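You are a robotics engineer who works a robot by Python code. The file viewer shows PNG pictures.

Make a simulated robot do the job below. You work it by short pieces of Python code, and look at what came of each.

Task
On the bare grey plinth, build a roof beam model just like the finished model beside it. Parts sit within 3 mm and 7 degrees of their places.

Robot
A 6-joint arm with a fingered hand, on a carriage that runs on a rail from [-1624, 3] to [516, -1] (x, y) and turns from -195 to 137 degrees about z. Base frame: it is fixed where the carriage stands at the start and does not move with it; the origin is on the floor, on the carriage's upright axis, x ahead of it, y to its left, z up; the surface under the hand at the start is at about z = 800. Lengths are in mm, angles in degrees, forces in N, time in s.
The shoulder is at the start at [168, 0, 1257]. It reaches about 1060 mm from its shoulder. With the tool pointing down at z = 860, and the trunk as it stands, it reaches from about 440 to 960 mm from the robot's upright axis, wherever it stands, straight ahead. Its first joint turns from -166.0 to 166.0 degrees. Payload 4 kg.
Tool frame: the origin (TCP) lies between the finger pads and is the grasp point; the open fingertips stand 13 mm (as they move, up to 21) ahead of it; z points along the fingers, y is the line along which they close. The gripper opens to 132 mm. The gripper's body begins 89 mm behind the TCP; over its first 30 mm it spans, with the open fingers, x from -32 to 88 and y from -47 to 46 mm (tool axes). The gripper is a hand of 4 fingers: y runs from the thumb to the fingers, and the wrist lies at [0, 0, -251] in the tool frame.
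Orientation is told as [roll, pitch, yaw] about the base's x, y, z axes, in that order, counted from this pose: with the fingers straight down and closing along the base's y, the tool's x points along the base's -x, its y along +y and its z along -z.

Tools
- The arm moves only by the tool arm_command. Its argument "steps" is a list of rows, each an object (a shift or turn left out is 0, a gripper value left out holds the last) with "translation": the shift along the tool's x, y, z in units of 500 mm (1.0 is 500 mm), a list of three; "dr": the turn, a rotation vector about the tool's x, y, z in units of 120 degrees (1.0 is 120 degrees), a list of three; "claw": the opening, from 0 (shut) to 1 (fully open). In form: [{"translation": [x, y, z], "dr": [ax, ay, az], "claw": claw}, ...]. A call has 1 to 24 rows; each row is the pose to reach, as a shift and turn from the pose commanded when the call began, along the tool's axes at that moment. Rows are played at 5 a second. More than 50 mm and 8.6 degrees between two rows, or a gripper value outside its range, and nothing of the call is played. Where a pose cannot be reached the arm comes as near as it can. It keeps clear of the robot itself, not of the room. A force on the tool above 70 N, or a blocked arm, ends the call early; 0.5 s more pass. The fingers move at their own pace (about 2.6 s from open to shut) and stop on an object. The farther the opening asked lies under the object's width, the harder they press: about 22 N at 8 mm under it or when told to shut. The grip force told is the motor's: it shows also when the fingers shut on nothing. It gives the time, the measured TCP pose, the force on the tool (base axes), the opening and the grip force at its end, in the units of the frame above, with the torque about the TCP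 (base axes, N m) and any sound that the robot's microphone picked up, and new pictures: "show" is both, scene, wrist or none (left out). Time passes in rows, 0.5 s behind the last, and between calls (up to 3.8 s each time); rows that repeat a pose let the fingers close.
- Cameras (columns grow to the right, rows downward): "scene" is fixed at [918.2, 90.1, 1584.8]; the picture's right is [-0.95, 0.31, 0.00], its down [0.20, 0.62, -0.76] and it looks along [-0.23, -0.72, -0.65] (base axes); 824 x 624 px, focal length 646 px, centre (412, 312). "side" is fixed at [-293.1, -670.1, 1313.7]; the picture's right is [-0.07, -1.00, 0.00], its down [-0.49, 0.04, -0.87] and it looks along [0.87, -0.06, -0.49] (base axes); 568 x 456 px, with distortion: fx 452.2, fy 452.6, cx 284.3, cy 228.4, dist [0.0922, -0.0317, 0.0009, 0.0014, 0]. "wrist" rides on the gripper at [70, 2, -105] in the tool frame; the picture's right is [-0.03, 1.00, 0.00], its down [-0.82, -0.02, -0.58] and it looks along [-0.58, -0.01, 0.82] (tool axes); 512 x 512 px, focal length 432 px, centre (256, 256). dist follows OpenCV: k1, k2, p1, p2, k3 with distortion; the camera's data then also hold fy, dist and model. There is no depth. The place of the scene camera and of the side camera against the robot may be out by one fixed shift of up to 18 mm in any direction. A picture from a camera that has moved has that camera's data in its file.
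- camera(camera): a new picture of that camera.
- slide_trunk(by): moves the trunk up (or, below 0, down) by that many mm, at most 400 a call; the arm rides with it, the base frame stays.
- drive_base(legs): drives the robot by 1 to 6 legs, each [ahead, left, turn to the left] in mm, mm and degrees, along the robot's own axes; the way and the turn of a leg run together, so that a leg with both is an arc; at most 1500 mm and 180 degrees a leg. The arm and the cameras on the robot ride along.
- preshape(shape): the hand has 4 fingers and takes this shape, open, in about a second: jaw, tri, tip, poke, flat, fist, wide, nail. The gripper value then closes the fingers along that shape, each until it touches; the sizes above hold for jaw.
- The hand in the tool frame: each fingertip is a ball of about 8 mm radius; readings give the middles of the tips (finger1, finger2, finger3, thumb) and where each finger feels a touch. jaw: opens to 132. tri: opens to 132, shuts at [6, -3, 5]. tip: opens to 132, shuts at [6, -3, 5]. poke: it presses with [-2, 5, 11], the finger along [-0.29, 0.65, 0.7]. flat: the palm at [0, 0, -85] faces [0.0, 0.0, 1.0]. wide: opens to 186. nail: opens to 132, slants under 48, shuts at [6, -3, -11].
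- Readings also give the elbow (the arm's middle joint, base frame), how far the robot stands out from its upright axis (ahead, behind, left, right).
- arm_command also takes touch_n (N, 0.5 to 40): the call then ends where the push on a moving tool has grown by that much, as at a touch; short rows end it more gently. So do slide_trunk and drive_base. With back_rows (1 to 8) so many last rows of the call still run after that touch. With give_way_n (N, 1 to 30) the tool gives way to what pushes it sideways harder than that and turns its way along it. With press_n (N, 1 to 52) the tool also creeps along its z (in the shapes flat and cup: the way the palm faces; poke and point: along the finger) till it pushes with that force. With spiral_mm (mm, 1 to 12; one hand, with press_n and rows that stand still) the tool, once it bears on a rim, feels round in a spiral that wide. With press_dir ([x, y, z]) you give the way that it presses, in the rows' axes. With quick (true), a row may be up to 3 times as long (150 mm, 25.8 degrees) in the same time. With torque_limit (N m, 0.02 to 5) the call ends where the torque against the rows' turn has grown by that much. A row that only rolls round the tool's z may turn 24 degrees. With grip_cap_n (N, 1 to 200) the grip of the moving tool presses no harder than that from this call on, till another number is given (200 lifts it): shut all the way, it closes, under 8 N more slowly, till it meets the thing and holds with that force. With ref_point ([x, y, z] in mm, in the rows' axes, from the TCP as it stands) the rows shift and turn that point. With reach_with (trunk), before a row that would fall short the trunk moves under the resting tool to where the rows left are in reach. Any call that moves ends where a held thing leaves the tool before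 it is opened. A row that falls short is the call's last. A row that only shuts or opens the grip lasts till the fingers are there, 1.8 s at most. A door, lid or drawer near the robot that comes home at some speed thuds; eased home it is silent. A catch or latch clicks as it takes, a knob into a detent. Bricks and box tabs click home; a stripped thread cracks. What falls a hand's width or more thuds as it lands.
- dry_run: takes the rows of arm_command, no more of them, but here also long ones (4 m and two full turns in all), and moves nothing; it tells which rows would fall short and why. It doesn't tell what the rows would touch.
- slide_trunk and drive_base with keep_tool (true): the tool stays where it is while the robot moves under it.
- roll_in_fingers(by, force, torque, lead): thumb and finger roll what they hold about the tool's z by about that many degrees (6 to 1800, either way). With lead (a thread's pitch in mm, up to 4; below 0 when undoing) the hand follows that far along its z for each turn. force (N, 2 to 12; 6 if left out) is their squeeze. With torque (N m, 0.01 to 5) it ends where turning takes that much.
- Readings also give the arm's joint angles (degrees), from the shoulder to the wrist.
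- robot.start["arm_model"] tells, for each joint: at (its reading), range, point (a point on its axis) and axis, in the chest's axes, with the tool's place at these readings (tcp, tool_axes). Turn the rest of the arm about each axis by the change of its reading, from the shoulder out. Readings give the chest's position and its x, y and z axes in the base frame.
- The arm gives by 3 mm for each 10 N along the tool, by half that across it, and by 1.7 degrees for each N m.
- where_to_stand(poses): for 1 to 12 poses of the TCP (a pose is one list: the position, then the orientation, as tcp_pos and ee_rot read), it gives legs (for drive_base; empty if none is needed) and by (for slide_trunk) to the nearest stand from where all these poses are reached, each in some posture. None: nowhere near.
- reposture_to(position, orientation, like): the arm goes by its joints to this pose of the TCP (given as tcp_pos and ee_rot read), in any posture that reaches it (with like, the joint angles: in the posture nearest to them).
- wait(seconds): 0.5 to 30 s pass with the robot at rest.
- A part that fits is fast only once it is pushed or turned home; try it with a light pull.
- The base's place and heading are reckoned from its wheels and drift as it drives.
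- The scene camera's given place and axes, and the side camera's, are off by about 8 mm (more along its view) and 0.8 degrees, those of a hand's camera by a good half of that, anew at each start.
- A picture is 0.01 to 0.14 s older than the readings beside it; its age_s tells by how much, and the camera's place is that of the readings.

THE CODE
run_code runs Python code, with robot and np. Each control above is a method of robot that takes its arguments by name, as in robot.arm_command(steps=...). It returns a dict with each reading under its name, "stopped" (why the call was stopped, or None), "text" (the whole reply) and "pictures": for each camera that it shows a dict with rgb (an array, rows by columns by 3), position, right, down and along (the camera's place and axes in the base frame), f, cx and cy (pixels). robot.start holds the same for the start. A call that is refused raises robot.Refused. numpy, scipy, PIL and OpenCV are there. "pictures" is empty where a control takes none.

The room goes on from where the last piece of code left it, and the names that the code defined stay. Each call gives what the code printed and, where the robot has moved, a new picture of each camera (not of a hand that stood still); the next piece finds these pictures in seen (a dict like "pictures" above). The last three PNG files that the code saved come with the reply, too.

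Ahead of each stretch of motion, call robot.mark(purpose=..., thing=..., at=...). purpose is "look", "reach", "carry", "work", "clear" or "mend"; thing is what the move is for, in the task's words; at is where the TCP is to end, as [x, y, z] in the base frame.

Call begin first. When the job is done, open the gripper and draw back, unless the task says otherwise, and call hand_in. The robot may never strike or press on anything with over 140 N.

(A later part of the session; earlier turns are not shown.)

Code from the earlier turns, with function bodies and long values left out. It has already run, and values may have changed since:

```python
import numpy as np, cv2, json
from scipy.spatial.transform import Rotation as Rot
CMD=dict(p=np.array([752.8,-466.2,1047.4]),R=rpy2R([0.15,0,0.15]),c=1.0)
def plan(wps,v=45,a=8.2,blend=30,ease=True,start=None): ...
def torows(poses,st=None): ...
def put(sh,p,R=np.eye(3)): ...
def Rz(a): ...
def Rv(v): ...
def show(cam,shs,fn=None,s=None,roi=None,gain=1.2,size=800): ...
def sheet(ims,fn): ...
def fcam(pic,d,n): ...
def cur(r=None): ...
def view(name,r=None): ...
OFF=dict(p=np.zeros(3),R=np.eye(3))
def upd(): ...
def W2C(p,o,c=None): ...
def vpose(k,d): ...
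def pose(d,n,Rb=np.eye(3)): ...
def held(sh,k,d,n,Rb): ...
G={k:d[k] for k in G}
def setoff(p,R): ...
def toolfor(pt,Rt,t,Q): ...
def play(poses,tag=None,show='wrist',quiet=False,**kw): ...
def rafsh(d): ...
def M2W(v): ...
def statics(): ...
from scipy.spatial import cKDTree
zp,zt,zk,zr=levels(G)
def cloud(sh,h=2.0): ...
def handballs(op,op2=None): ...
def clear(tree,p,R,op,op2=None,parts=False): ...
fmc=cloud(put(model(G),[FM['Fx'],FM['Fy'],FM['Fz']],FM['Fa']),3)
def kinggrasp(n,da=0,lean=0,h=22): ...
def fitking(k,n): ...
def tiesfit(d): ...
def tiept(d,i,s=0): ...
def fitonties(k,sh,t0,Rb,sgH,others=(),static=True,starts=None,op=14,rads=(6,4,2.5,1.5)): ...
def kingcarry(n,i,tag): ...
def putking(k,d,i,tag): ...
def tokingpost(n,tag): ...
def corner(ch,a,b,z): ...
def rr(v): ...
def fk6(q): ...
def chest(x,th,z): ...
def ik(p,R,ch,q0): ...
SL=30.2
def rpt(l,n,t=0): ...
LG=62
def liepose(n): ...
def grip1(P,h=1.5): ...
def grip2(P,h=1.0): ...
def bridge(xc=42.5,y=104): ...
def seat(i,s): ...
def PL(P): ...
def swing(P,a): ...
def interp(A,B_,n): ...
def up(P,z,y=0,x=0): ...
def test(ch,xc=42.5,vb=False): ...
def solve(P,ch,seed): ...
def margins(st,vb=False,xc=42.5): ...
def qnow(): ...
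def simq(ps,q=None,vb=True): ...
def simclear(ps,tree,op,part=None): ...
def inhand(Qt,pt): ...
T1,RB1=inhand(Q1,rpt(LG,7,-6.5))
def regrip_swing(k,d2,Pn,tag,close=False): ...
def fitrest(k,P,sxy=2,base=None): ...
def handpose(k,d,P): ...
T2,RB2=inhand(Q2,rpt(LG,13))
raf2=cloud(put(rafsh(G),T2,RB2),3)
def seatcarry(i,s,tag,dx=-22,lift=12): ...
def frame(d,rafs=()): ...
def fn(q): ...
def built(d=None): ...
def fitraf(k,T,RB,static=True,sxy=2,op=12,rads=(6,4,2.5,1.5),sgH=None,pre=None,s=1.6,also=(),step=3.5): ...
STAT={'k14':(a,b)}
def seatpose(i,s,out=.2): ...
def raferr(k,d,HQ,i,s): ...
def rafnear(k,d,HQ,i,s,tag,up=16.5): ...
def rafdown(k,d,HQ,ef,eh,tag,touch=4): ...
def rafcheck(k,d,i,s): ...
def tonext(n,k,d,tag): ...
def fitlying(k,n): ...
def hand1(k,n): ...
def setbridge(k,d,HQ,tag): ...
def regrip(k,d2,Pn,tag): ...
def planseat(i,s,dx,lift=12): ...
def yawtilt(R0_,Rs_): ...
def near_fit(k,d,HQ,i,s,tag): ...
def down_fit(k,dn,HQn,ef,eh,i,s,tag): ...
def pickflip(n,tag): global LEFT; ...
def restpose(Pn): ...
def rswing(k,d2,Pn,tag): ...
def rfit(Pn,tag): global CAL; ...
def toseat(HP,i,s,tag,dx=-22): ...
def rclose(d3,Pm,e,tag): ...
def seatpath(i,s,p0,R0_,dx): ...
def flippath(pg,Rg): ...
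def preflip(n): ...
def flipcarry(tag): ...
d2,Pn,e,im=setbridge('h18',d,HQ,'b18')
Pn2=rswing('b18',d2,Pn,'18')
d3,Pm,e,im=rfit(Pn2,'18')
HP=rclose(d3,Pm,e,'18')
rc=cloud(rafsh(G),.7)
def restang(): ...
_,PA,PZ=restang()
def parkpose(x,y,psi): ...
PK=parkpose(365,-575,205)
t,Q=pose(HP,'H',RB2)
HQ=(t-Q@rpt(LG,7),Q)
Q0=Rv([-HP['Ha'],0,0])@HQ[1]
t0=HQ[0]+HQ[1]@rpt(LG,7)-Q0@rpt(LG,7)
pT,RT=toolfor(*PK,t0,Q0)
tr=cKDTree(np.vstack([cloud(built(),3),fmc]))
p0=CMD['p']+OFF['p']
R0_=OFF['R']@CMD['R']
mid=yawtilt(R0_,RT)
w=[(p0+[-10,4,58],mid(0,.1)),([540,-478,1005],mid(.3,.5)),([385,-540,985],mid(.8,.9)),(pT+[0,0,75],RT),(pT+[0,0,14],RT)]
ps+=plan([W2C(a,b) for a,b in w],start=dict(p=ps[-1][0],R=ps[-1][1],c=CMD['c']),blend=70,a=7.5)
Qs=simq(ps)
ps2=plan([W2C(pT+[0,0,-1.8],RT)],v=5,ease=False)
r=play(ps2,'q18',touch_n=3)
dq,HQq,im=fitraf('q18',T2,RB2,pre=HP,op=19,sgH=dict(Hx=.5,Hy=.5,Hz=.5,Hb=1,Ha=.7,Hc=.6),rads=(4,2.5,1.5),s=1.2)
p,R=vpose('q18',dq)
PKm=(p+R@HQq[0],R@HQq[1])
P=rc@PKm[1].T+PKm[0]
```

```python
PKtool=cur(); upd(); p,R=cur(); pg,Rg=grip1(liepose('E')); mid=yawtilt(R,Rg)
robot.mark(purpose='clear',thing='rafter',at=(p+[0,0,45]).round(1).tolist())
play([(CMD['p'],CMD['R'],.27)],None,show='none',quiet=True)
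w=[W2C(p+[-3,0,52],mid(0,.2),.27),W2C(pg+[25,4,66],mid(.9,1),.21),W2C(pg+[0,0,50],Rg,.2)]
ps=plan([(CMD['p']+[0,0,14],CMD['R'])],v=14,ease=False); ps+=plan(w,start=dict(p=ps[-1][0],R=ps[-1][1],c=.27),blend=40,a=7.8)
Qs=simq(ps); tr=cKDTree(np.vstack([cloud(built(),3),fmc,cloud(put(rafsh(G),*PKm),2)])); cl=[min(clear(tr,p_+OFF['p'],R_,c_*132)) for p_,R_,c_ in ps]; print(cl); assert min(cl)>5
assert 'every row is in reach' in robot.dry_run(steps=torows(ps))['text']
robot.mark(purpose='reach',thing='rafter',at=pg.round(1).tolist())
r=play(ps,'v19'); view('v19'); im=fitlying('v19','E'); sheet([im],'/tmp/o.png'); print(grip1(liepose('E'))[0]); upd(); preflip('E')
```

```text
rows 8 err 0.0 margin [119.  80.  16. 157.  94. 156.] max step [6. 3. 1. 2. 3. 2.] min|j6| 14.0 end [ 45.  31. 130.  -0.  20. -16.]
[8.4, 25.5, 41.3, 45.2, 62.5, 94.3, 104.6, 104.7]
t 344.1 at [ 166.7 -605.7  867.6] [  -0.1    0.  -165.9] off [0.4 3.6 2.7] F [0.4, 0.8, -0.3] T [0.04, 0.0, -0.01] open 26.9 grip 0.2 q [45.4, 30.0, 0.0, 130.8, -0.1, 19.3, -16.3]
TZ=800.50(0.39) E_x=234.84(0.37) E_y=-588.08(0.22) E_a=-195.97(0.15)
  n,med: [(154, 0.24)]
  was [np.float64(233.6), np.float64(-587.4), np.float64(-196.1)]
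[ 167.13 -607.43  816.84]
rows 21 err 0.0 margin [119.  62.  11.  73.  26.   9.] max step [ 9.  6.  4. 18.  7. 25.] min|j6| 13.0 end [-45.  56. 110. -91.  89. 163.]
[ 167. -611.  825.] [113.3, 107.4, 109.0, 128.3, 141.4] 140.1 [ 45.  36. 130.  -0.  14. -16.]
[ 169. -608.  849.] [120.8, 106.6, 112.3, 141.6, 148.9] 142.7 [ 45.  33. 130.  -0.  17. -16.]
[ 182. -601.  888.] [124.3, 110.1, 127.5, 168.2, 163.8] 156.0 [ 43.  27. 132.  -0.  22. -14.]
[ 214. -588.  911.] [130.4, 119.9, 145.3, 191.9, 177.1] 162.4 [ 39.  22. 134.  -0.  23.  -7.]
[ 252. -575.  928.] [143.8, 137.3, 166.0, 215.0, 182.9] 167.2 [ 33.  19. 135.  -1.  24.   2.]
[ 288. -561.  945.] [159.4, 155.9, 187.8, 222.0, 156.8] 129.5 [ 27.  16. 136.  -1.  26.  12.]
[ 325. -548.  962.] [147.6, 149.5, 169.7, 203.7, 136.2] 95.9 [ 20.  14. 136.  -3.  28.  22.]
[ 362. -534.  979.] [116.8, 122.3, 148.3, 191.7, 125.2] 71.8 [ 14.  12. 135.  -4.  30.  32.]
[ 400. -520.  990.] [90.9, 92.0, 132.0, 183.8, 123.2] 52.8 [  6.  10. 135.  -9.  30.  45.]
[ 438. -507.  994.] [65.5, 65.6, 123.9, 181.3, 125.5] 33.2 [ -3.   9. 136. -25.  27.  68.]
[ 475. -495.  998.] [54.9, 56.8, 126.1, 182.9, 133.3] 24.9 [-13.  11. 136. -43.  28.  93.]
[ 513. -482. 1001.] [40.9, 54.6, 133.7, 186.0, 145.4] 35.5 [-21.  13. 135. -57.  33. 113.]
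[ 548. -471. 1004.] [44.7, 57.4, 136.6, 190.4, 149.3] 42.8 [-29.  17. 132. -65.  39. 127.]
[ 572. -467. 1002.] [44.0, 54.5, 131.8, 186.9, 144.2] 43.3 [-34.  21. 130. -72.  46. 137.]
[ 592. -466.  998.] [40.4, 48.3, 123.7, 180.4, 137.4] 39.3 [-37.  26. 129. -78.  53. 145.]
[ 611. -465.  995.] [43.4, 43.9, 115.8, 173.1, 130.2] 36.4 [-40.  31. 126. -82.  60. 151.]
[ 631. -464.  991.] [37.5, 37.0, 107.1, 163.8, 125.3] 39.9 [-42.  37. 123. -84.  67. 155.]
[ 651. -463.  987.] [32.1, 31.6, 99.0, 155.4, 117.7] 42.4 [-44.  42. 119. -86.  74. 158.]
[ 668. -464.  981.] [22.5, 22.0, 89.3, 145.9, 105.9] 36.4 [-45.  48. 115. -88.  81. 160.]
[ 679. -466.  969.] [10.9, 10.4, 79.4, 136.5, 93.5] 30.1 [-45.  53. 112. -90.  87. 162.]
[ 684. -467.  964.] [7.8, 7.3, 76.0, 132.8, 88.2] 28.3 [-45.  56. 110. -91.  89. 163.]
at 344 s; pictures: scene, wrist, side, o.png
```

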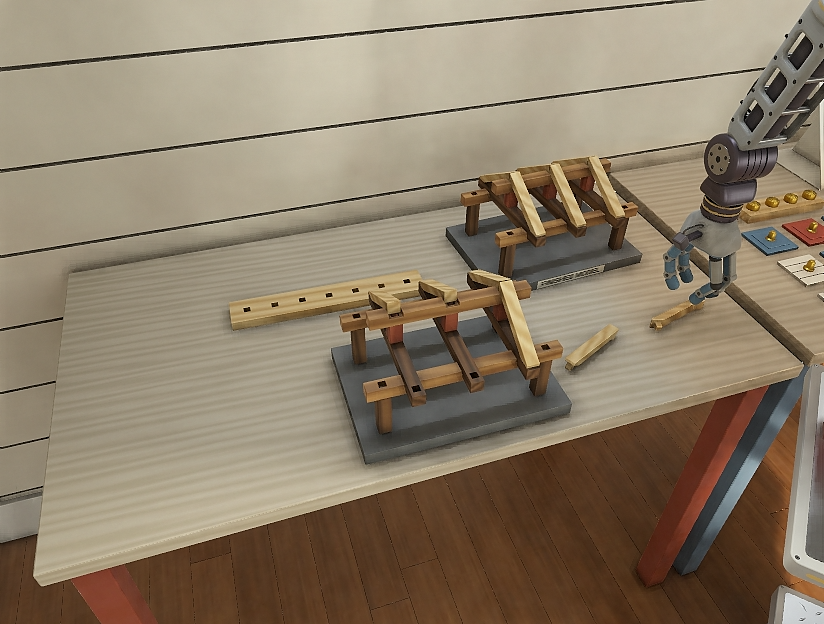

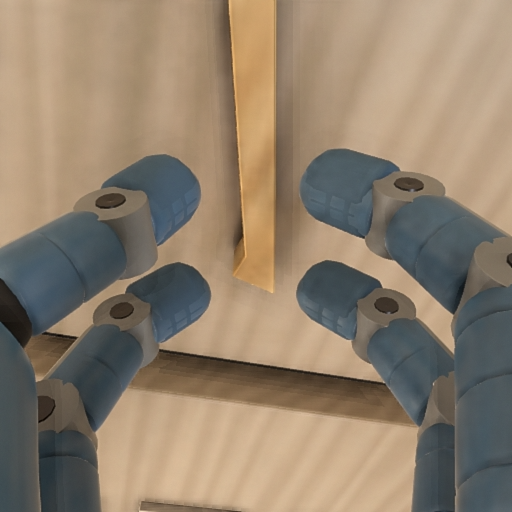

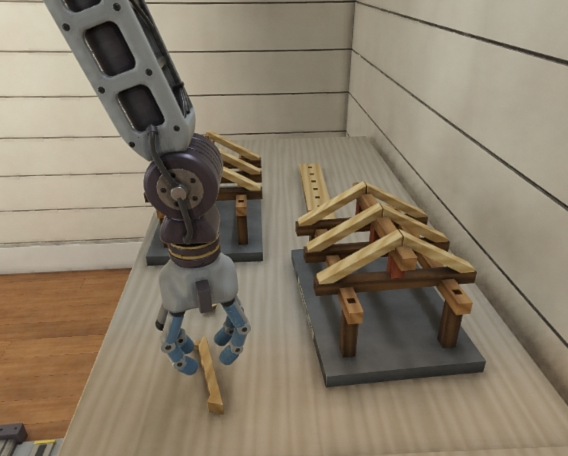

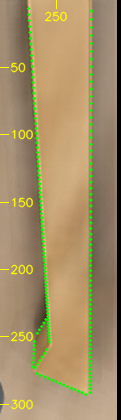

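```python
d,HQ,im=pickflip('E','19'); sheet(im,'/tmp/o.png')
```

```text
t 346.5 at [ 166.  -608.8  815.9] [  -0.2   -0.  -165.9] off [-0.7  2.2  2.6] F [-0.2, 0.2, 0.3] T [-0.01, 0.0, 0.0] open 10.5 grip 21.8 q [45.4, 37.5, 0.0, 129.8, -0.6, 12.8, -15.8]
    {'touch': [[17.9, 8.4, 4.3], [-18.2, 8.1, 4.6], [-17.9, -5.3, 3.9], [19.8, -5.7, 4.5]]}
[-1.1  -1.34 -0.13] [[17.9, 8.4, 4.3], [-18.2, 8.1, 4.6], [-17.9, -5.3, 3.9], [19.8, -5.7, 4.5]]
rows 21 err 0.0 margin [119.  62.  11.  73.  25.   9.] max step [ 9.  6.  4. 18.  7. 25.] min|j6| 13.0 end [-45.  56. 110. -91.  90. 163.]
clear [ 11.   10.5  79.6 136.7  92.4]  part 29.1
t 351.2 at [ 684.1 -462.7  965.9] [ 89.9  -3.  179.4] off [-0.6  2.6  2.2] F [-0.8, 0.6, -1.0] T [-0.04, 0.0, 0.02] open 10.6 grip 21.9 q [-45.4, 55.5, 0.0, 110.1, -90.7, 89.7, 162.6]
    {'touch': [[18.8, 8.1, 5.6], [-18.6, 8.0, 4.1], [-18.1, -5.6, 3.6], [19.8, -6.4, 3.9]]}
Ha=-0.64(1.21) Hb=0.62(1.15) Hc=0.78(0.19) Hx=3.52(0.87) Hy=0.63(0.20) Hz=8.86(0.68) 
  n,med: [(606, 0.36), (611, 0.18), (425, 0.21)]
  view corr [-0.32  2.11 -0.16] [-0.04, -0.0, 0.12]
at 351 s; pictures: scene, wrist, side, o.png
```

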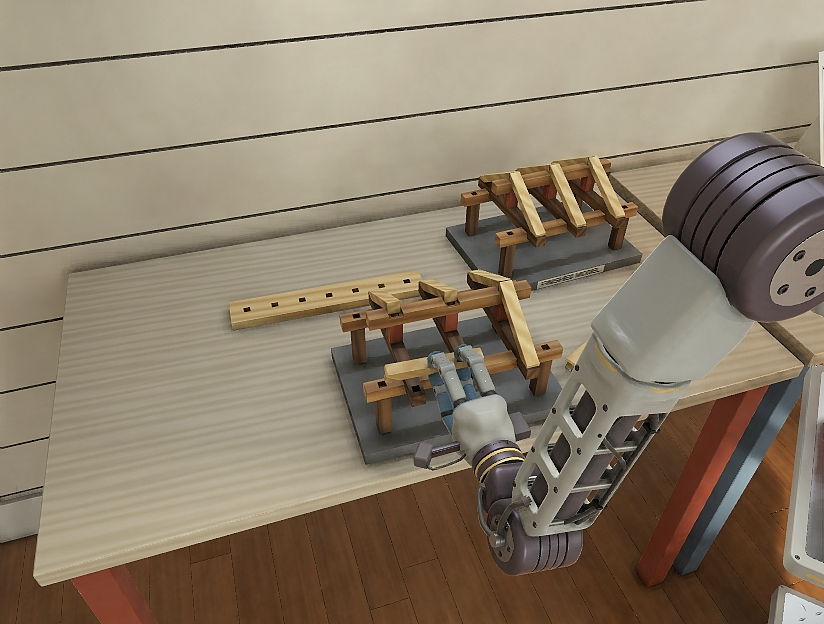

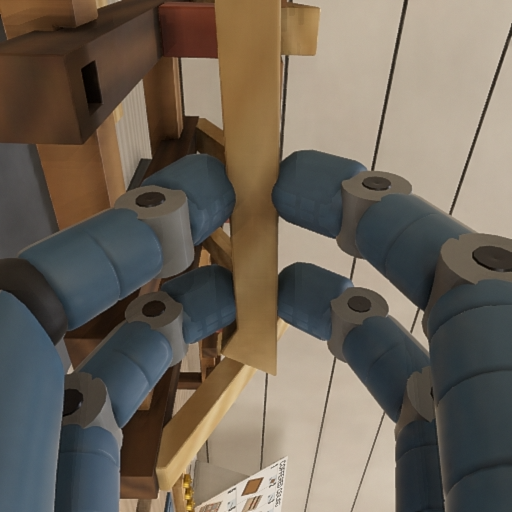

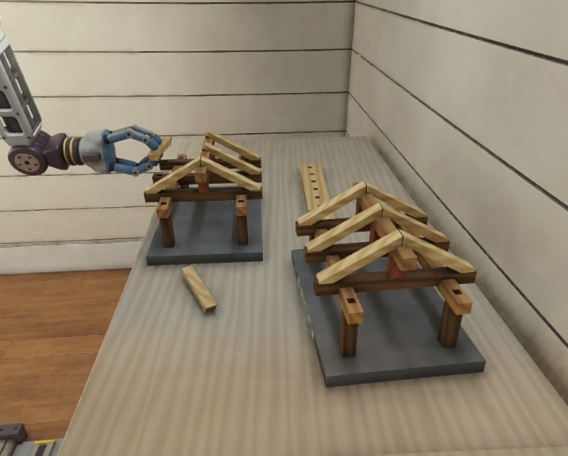

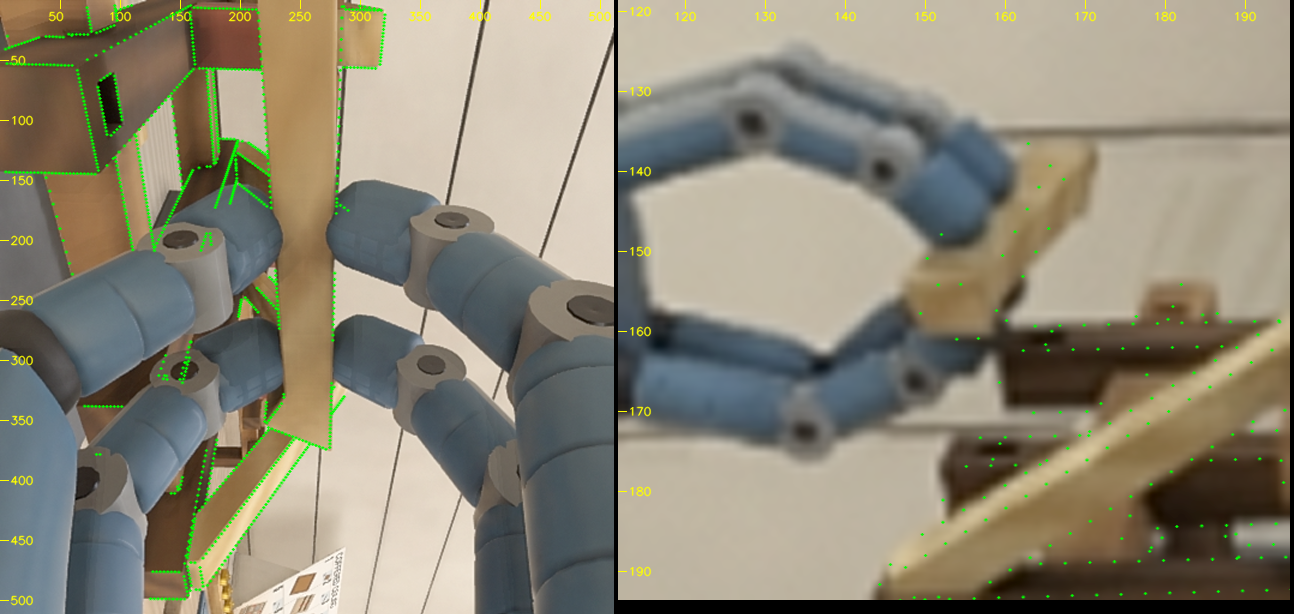

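```python
res=[]
for hx,hz,hb in [(4,10,-3),(5,11,-5),(3,9,0),(6,12,-6)]:
    pre={**{a:d[a] for a in d if a[0]=='H'},'Hx':hx,'Hz':hz,'Hb':hb}
    res.append(fitraf('h19',T1,RB1,pre=pre,sgH=dict(Hx=3,Hz=3,Hb=4),rads=(6,4,2.5,1.5),step=3,s=1.2))
d,HQ,im=res[1]
o=statics(); 
cS=fcam(STAT['h19'][0],d,'S'); sh_=held(put(rafsh(G),-rpt(LG,7)),'h19',d,'H',RB1)
sheet(im+[show(cS,sh_,roi=(375,335,495,395),s=5)],'/tmp/o.png')
```

```text
Ha=0.45(0.94) Hb=-5.01(0.43) Hc=0.22(0.12) Hx=5.55(0.47) Hy=0.48(0.16) Hz=10.71(0.31) 
  n,med: [(942, 0.33), (1022, 0.18), (702, 0.21)]
  view corr [-0.33  2.11 -0.18] [-0.06, -0.01, 0.12]
Ha=0.45(0.94) Hb=-5.06(0.43) Hc=0.22(0.12) Hx=5.59(0.47) Hy=0.48(0.16) Hz=10.71(0.30) 
  n,med: [(941, 0.33), (1022, 0.18), (702, 0.21)]
  view corr [-0.33  2.11 -0.18] [-0.06, -0.01, 0.13]
Ha=0.45(0.94) Hb=-4.94(0.44) Hc=0.23(0.12) Hx=5.50(0.48) Hy=0.48(0.16) Hz=10.72(0.31) 
  n,med: [(942, 0.33), (1022, 0.18), (702, 0.21)]
  view corr [-0.33  2.11 -0.18] [-0.06, -0.01, 0.12]
Ha=0.45(0.94) Hb=-5.10(0.43) Hc=0.21(0.12) Hx=5.62(0.46) Hy=0.48(0.16) Hz=10.70(0.30) 
  n,med: [(940, 0.33), (1022, 0.18), (702, 0.21)]
  view corr [-0.33  2.11 -0.18] [-0.06, -0.01, 0.13]
at 351 s; pictures: o.png
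```

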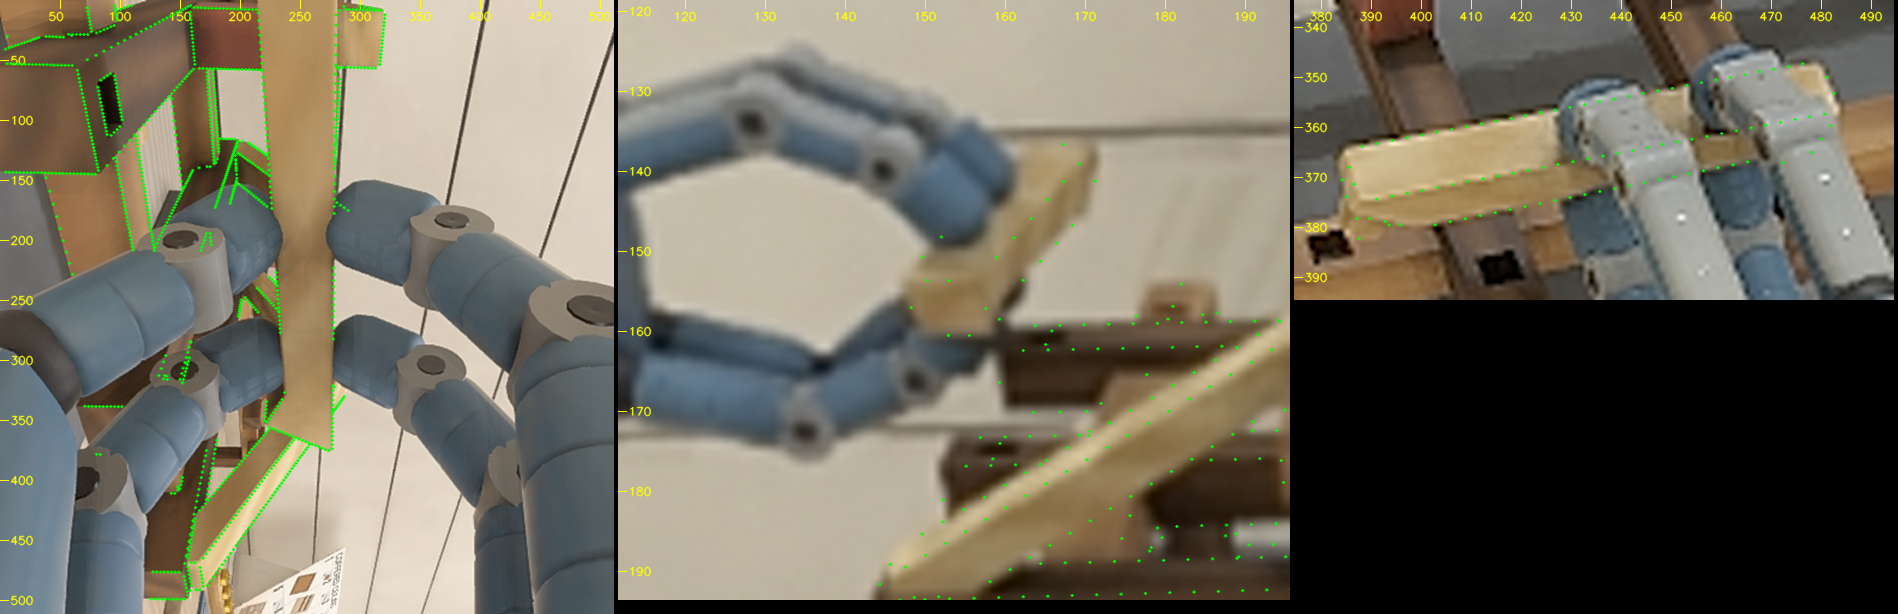

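```python
Q=Rv([-d['Ha'],0,0])@HQ[1]; t=HQ[0]+HQ[1]@rpt(LG,7)-Q@rpt(LG,7); tr0=cKDTree(cloud(built(),2))
def bpose(sx,y,yaw):
    pb,Rb=bridge(y=y); c=pb+Rb@rpt(LG,7)+[sx,0,.1*sx*.3]; R=Rz(yaw)@Rb; return c-R@rpt(LG,7),R
def swingclear(Pn,p,R):
    s0=swing(Pn,0); dp_=p-s0[0]; dr=Rot.from_matrix(R@s0[1].T).as_rotvec(); w=np.r_[.5,np.ones(10),.8,.45,.2]; A=np.cumsum(w)/w.sum(); tr=cKDTree(np.vstack([cloud(built(),2.5),cloud(put(rafsh(G),*Pn),2)])); cl=[]
    for a in A:
        sp,sR=swing(Pn,a); f=np.clip(1-a/.8,0,1); fx=np.clip((.9-a)/.5,0,1); P_=(sp+dp_*[fx,f,f],Rot.from_rotvec(dr*f).as_matrix()@sR); cl.append(min(clear(tr,*P_,40)))
    return cl
Rc=vpose('h19',d)[1]
for sx,y,yaw in [(5,104,0),(5,102,-2.5),(5,102,-5),(5,102,2.5)]:
    B=bpose(sx,y,yaw); pT,RT=toolfor(*B,t,Q); q=simq([W2C(pT,RT,0)],vb=False)[-1]
    print(sx,y,yaw,pT.round(1),np.degrees(Rot.from_matrix(RT@Rc.T).as_rotvec()).round(1),clear(tr0,pT,RT,14),clear(tr0,pT,RT,40),q.round(0)); print('   ',swingclear(B,pT,RT))
```

```text
5 104 0 [ 682.5 -463.3  934.8] [0.2 0.3 4.8] [2.2, 2.3, 76.3, 129.0, 79.9] [2.8, 5.6, 76.3, 129.0, 79.9] [-45.  59. 112. -96.  89. 168.]
    [2.5, 2.6, 3.3, 3.7, 4.4, 6.3, 7.1, 7.1, 7.7, 8.6, 9.4, 8.1, 6.8, 6.3]
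5 102 -2.5 [ 683.  -465.1  934.8] [0.2 0.3 2.3] [2.7, 2.7, 75.9, 128.7, 80.1] [3.3, 5.9, 75.9, 128.7, 80.1] [-45.  59. 110. -94.  89. 166.]
    [3.1, 3.2, 3.8, 4.4, 5.0, 6.8, 7.2, 7.2, 7.4, 6.8, 7.4, 8.7, 7.6, 7.1]
5 102 -5 [ 683.4 -464.8  934.8] [ 0.2  0.3 -0.2] [3.7, 4.1, 77.6, 130.5, 82.1] [3.9, 7.0, 77.6, 130.5, 82.1] [-45.  60. 108. -91.  89. 165.]
    [3.8, 4.2, 4.8, 5.3, 6.1, 7.6, 7.0, 6.5, 6.0, 5.4, 6.2, 7.5, 8.5, 8.0]
5 102 2.5 [ 682.1 -465.6  934.8] [0.2 0.3 7.3] [0.6, 0.1, 72.5, 125.3, 75.5] [2.4, 3.9, 72.5, 125.3, 75.5] [-45.  58. 114. -99.  88. 170.]
    [1.8, 1.3, 1.8, 2.4, 2.9, 4.2, 6.2, 7.0, 7.6, 8.6, 9.4, 7.4, 6.1, 5.5]
at 351 s; pictures: none, as the robot has not moved
```

```python
setoff(*vpose('h19',d)); B=bpose(5.3,101.5,-5); pT,RT=toolfor(*B,t,Q)
robot.mark(purpose='carry',thing='rafter',at=pT.round(1).tolist())
ps=plan([W2C(pT+[0,0,17],RT),W2C(pT+[0,0,-1.5],RT)],v=6,blend=6); simq(ps)
r=play(ps,'b19',touch_n=3); view('b19')
d2,HQ2,im=fitraf('b19',T1,RB1,pre=d,s=1.2,step=3,sgH=dict(Hx=2,Hz=2,Hb=3)); p,R=vpose('b19',d2); Pn=(p+R@HQ2[0],R@HQ2[1])
print('rafter vs target',Pn[0]+Pn[1]@rpt(LG,7)-B[0]-B[1]@rpt(LG,7),np.degrees(Rot.from_matrix(Pn[1]@B[1].T).as_rotvec()))
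cS=fcam(STAT['b19'][0],d2,'S'); sh_=held(put(rafsh(G),-rpt(LG,7)),'b19',d2,'H',RB1)
sheet(im+[show(cS,sh_,roi=(375,345,495,415),s=5)],'/tmp/o.png')
```

```text
rows 7 err 0.0 margin [119.  58.  37.  73.  25.   8.] max step [0. 1. 0. 0. 0. 0.] min|j6| 89.0 end [-45.  60. 108. -91.  89. 164.]
STOPPED: touch in row 7 of 7
t 353.4 at [ 684.3 -467.1  934.8] [ 89.7  -3.6 179.4] off [-0.4  2.9  2. ] F [-0.3, -1.2, 0.8] T [0.0, 0.04, -0.01] open 10.5 grip 22.3 q [-44.9, 59.5, 0.0, 108.3, -91.2, 89.5, 164.2]
    {'touch': [[17.9, 8.8, 5.2], [-17.9, 7.8, 3.5], [-17.7, -6.9, 4.2], [19.3, -5.8, 4.6]], 'stopped in row 7': "the force on the tool changed by as much as was asked; the commanded pose now lies on the row's line, as far along as the tool got"}
Ha=0.62(1.06) Hb=-5.35(0.44) Hc=0.03(0.14) Hx=5.72(0.47) Hy=0.61(0.20) Hz=10.71(0.31) 
  n,med: [(1035, 0.48), (1049, 0.17), (684, 0.21)]
  view corr [-0.75  1.55 -0.65] [-0.18, -0.01, 0.07]
rafter vs target [ 0.03 -0.22 -0.56] [ 0.46  0.47 -0.14]
at 353 s; pictures: scene, wrist, side, o.png
```

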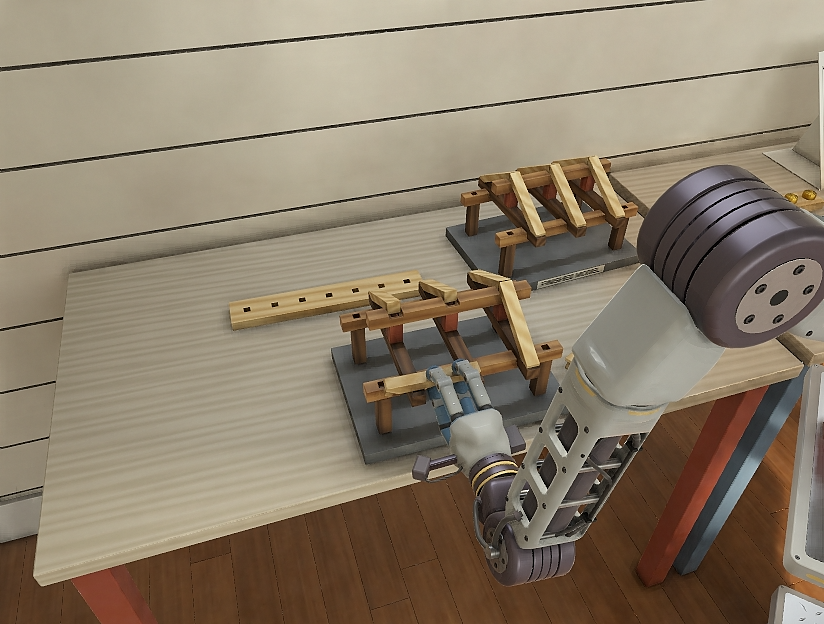

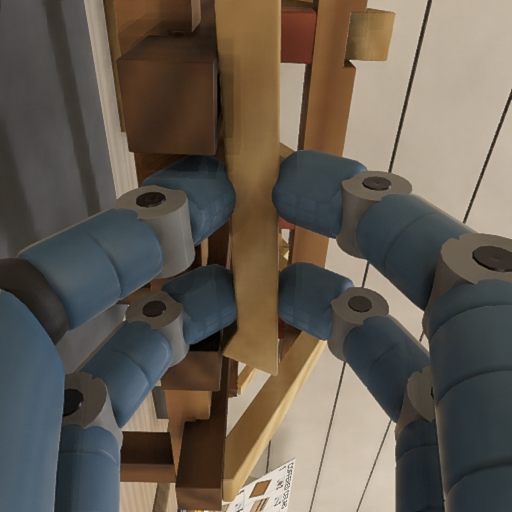

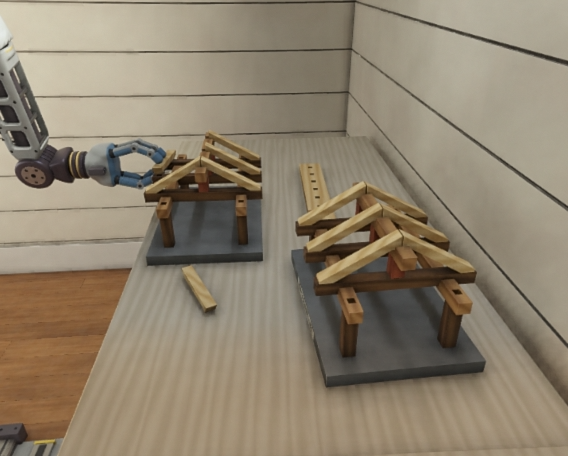

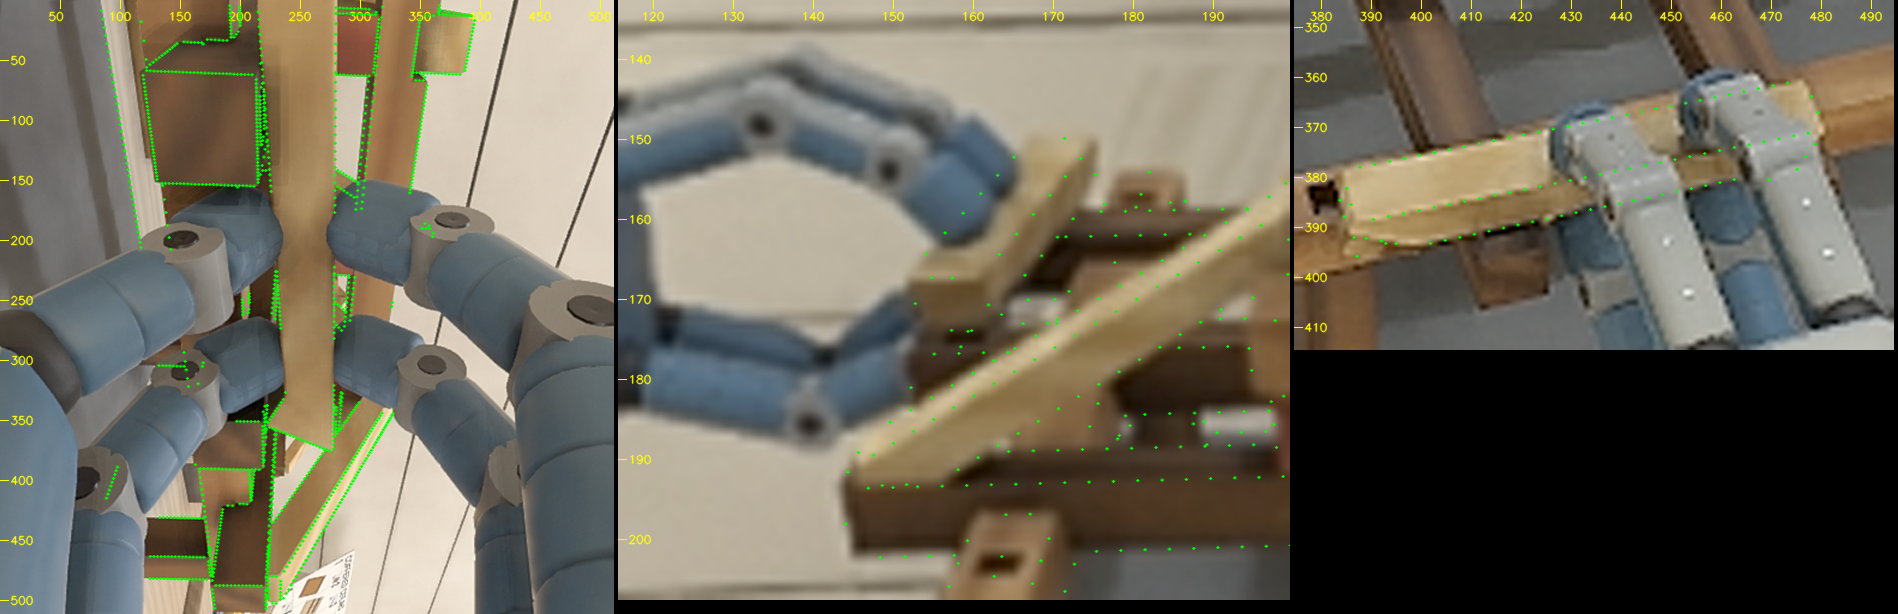

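```python
hc=Pn[0]+Pn[1]@[G['rl'],0,G['sh']]; hm=Rz(-G['Pa'])@(hc-M2W([0,0,0])); print('head corner in model frame',hm,zk)
assert abs(hm[0])<8 and hm[1]<109
Pn2=rswing('b19',d2,Pn,'19'); d3,Pm,e,im=rfit(Pn2,'19'); sheet([im],'/tmp/o.png')
HP=rclose(d3,Pm,e,'19')
```

```text
head corner in model frame [  4.92 105.32 103.35] 103.37078339477267
rows 15 err 0.0 margin [119.  58.  37.  73.  26.   8.] max step [ 3.  4.  2. 12.  7. 12.] min|j6| 43.0 end [-18.  38.  96.  -1.  49.  68.]
clear 3.9
t 357.9 at [ 690.3 -477.8  940.8] [ -0.1  -2.7 174. ] off [-0.4  2.9  1.4] F [0.0, 0.2, -0.7] T [-0.02, -0.01, 0.0] open 39.8 grip 0.0 q [-18.5, 37.8, 0.0, 96.2, -1.4, 48.5, 68.6]
Ax=0.00(0.05) Ay=-0.30(0.14) Az=-0.01(0.24) Aa=0.11(0.89) Ab=-0.11(0.33) Ac=0.47(0.15)
  n,med: [(683, 0.27)]
  view corr [-0.34  1.09  0.64]
Ax=0.20(0.61) Ay=-0.31(0.16) Az=0.02(0.26) Aa=0.12(0.90) Ab=-0.04(0.42) Ac=0.44(0.16)
  n,med: [(655, 0.24)]
  view corr [-0.34  1.09  0.61]
tool - grip2 [ 0.22 -0.09  0.68]  view corr (wide) [-0.34  1.09  0.64]
t 359.4 at [ 690.2 -477.9  941.4] [  0.   -2.7 173.9] off [-0.5  2.9  2. ] F [-0.1, 0.1, 0.4] T [0.01, -0.03, -0.01] open 17.3 grip 19.6 q [-18.5, 37.7, 0.0, 96.2, -1.4, 48.6, 68.7]
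    {'mean force': [0.15, 0.26, 0.22], 'touch': [[18.0, 12.0, 5.8], [-17.4, 12.2, 5.1], [-18.5, -8.0, 5.3], [17.8, -7.7, 5.0]]}
before {'Hx': -0.24, 'Hy': -0.08, 'Hz': 6.29, 'Ha': 0.07, 'Hb': -0.67, 'Hc': -0.57} 
held {'Hx': -0.24, 'Hy': 2.0, 'Hz': 6.29, 'Ha': -0.01, 'Hb': -0.67, 'Hc': 0.43}
Ha=0.20(0.88) Hb=-0.28(0.34) Hc=0.45(0.12) Hx=-0.13(0.39) Hy=1.96(0.13) Hz=6.89(0.30) 
  n,med: [(606, 0.28), (661, 0.16), (567, 0.21)]
  view corr [-0.39  1.13  0.33] [-0.04, 0.07, 0.07]
at 359 s; pictures: scene, wrist, side, o.png
```

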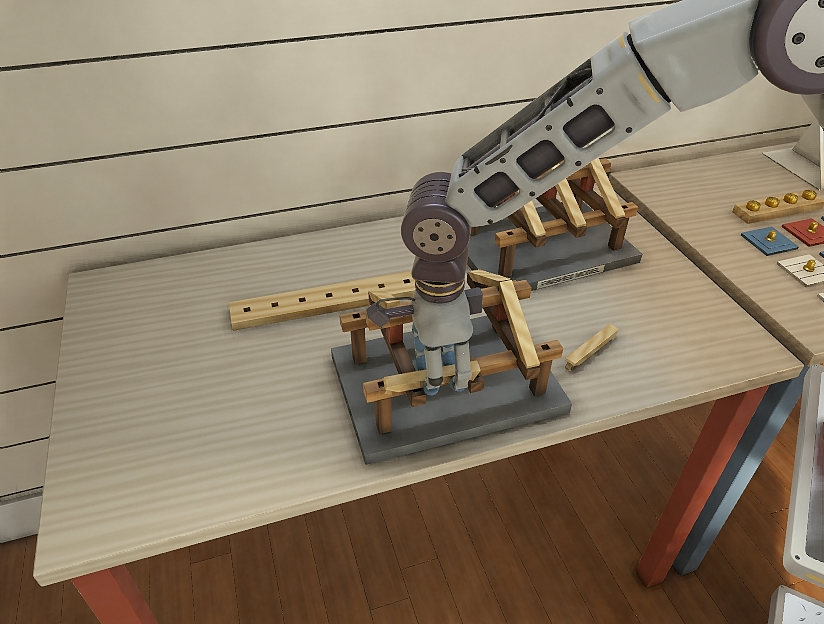

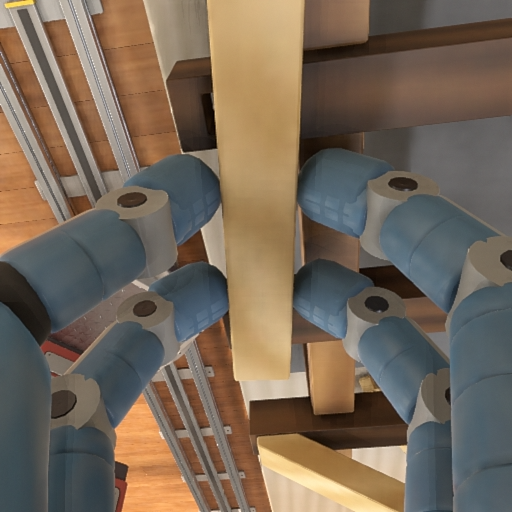

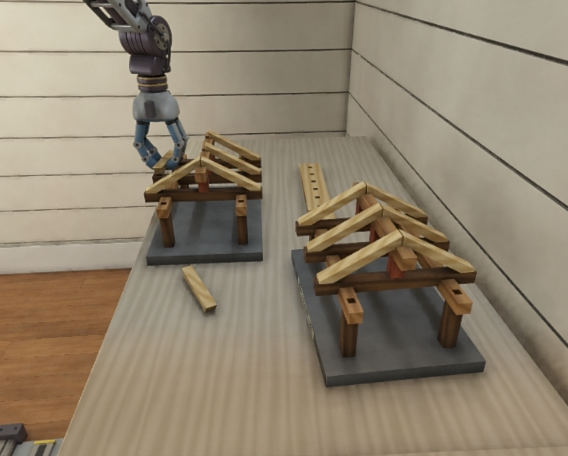

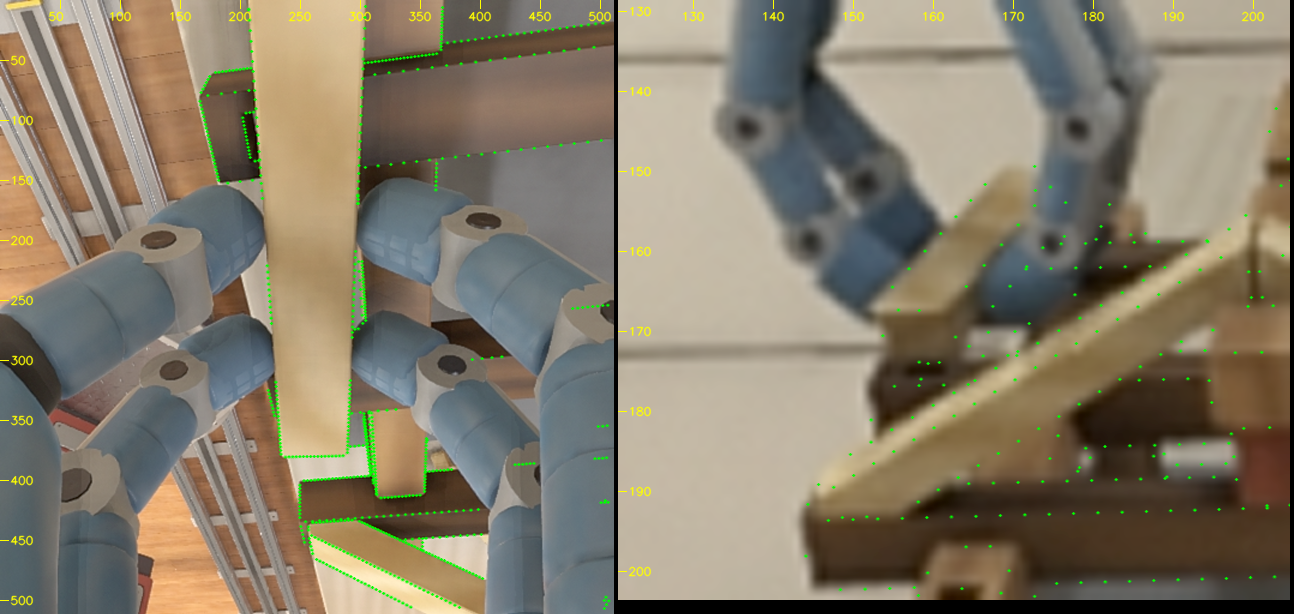

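```python
def seatpath(i,s,p0,R0_,dx):
    ps_,Rs_=grip2(seat(i,s)); mid=yawtilt(R0_,Rs_)
    hv=ps_+[dx,4,33]
    return [(p0+[0,0,42],mid(.1,.05)),((p0+2*hv)/3+[0,6,34],mid(.66,.62)),(hv+[0,3,10],mid(.96,.96)),(hv,Rs_)],hv
ps,hv=planseat(1,1,-15); tr=cKDTree(cloud(built(),2))
m=[float(round(tr.query(raf2@R_.T+p_+OFF['p'])[0].min(),1)) for p_,R_,c_ in ps]; print(m)
if min(m[1:])>9: d,HQ=toseat(HP,1,1,'19',dx=-15)
```

```text
[13.1, 25.9, 41.0, 42.5, 42.8, 43.0, 43.3, 40.9, 38.6, 38.4, 37.7, 33.1, 27.0, 23.2, 18.6, 13.1]
rows 16 err 0.0 margin [138.  80.  47. 122.  54. 103.] max step [1. 1. 2. 4. 4. 6.] min|j6| 44.0 end [-26.  34. 100. -42.  44.  10.]
clear [ 23.6  35.4  75.4 130.6 106. ]  part 9.7
t 363.0 at [ 710.6 -527.5 1001.1] [ -0.2 -30.3 -90.8] off [-0.4  3.4  2.7] F [-0.1, -0.6, 0.3] T [0.0, -0.03, 0.02] open 16.0 grip 21.9 q [-26.0, 33.2, 0.0, 100.0, -42.8, 44.3, 10.6]
    {'touch': [[19.2, 13.3, 3.6], [-17.5, 11.8, 4.5], [-18.7, -8.4, 4.9], [18.0, -6.5, 4.0]]}
off hover [ 0.35 -0.65  0.67]
Ha=0.07(0.75) Hb=-1.31(0.38) Hc=0.83(0.13) Hx=-0.41(0.42) Hy=2.18(0.12) Hz=6.00(0.33) 
  n,med: [(597, 0.29), (708, 0.15), (602, 0.21)]
  view corr [-0.63  1.45  0.15] [0.01, 0.04, -0.04]
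at 363 s; pictures: scene, wrist, side, o.png
```

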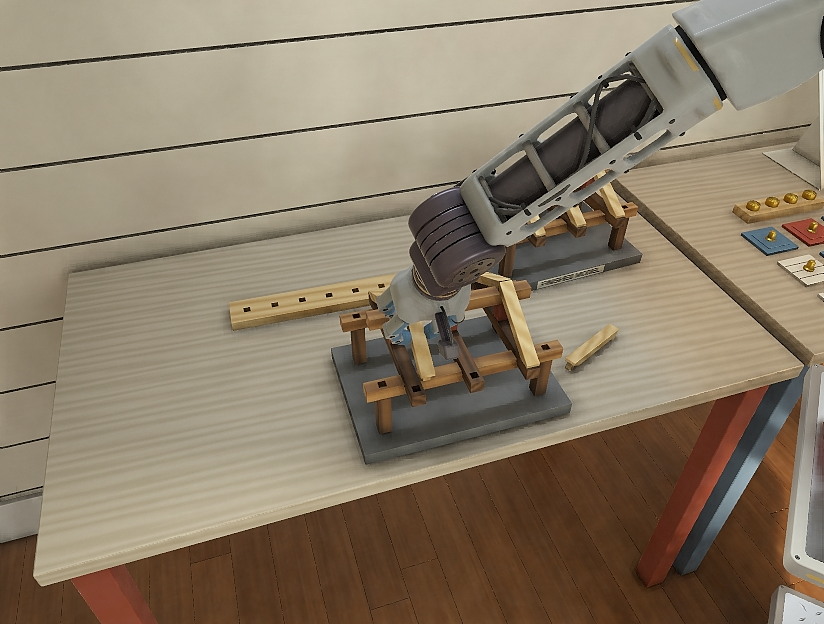

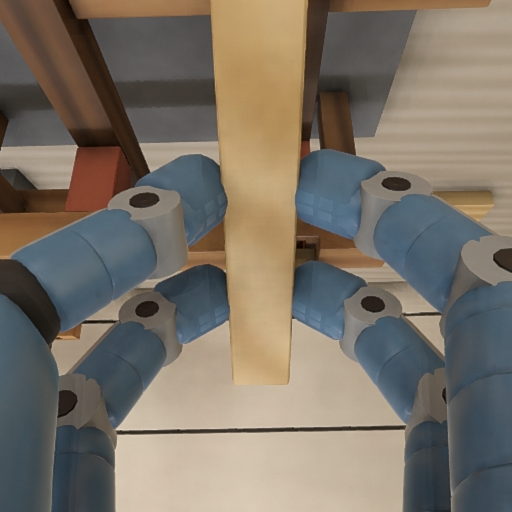

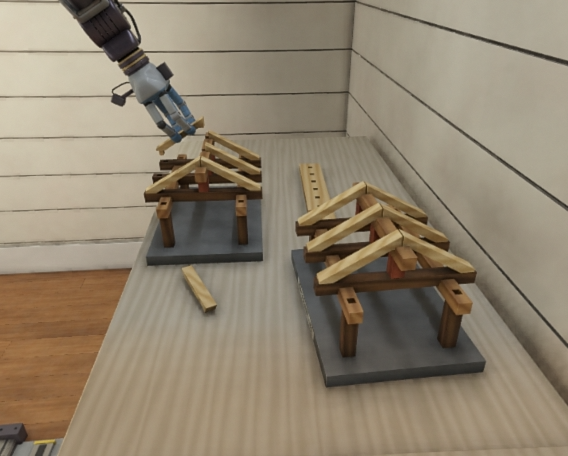

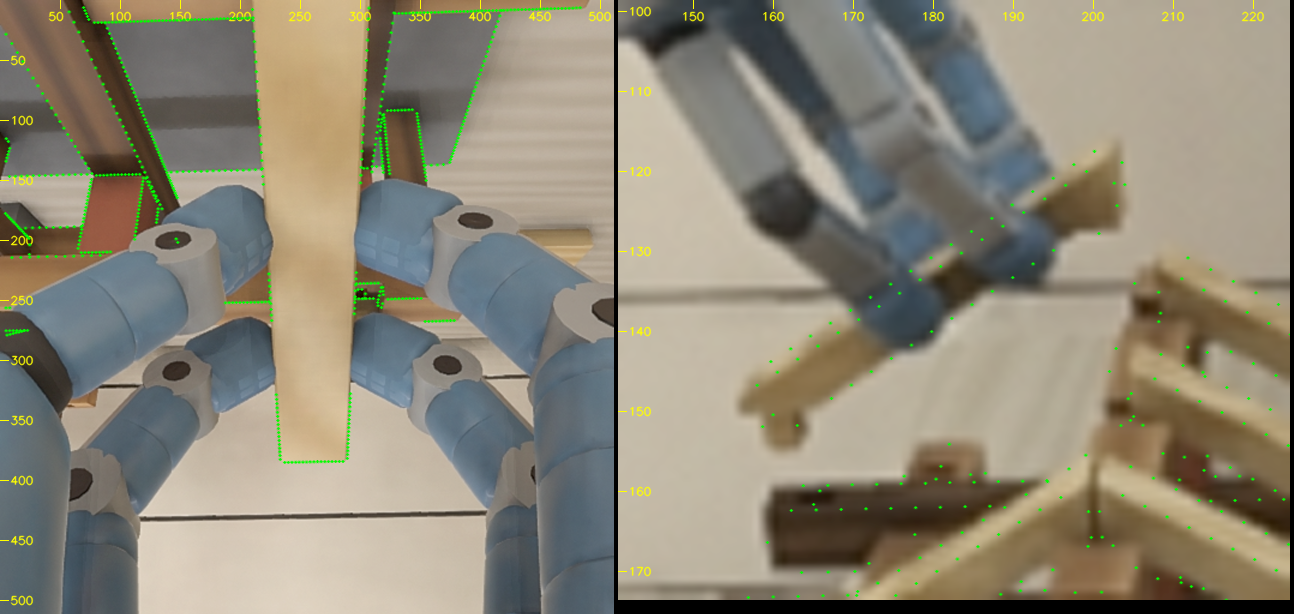

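```python
dn,HQn,ef,eh,P=near_fit('k19',d,HQ,1,1,'n19')
if max(np.abs(ef[:2]).max(),np.abs(eh[:2]).max())<1.6 and abs(ef[0]-eh[0])<.7:
    di,HQi,ef,eh,P=down_fit('n19',dn,HQn,ef,eh,1,1,'i19')
```

```text
t 364.0 at [ 723.1 -531.7  982.5] [ -0.4 -28.8 -90.3] off [-0.9  3.9  1.6] F [0.2, -0.4, -0.4] T [0.01, 0.04, 0.01] open 16.0 grip 22.1 q [-25.5, 36.1, 0.0, 97.4, -41.0, 43.6, 8.7]
    {'touch': [[18.3, 13.0, 3.6], [-17.9, 12.5, 5.0], [-18.9, -7.9, 3.8], [19.2, -6.9, 3.5]]}
Ha=0.04(0.48) Hb=-1.33(0.27) Hc=0.96(0.11) Hx=-0.45(0.30) Hy=2.23(0.10) Hz=5.95(0.22) 
  n,med: [(516, 0.31), (695, 0.16), (596, 0.21)]
  view corr [-0.46  1.24  0.57] [-0.03, 0.04, 0.18]
foot err [-0.1   0.29 15.86] head err [-0.45  0.27 15.81] rot [ 0.03 -0.06 -0.18]
correct [0.22 0.  ]
STOPPED: touch in row 5 of 5
t 365.8 at [ 722.8 -532.2  966.8] [ -0.4 -28.8 -90.2] off [-1.4  3.3  2.1] F [-0.2, 0.2, 1.4] T [0.01, 0.0, 0.01] open 16.4 grip 22.3 q [-25.4, 37.4, 0.0, 97.9, -42.2, 42.2, 10.2]
    {'touch': [[19.2, 13.1, 4.1], [-18.0, 11.7, 5.6], [-19.5, -7.7, 4.0], [18.8, -6.6, 3.7]], 'stopped in row 5': "the force on the tool changed by as much as was asked; the commanded pose now lies on the row's line, as far along as the tool got"}
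Ha=0.05(0.64) Hb=-1.44(0.37) Hc=1.04(0.14) Hx=-0.52(0.37) Hy=2.17(0.12) Hz=5.79(0.30) 
  n,med: [(631, 0.29), (662, 0.14), (579, 0.21)]
  view corr [-0.23  1.15  0.08] [-0.05, -0.03, 0.06]
foot err [ 0.02 -0.46 -0.24] head err [-0.61 -0.38 -0.09] rot [-0.09 -0.15 -0.3 ]
at 366 s; pictures: scene, wrist, side, o.png
```

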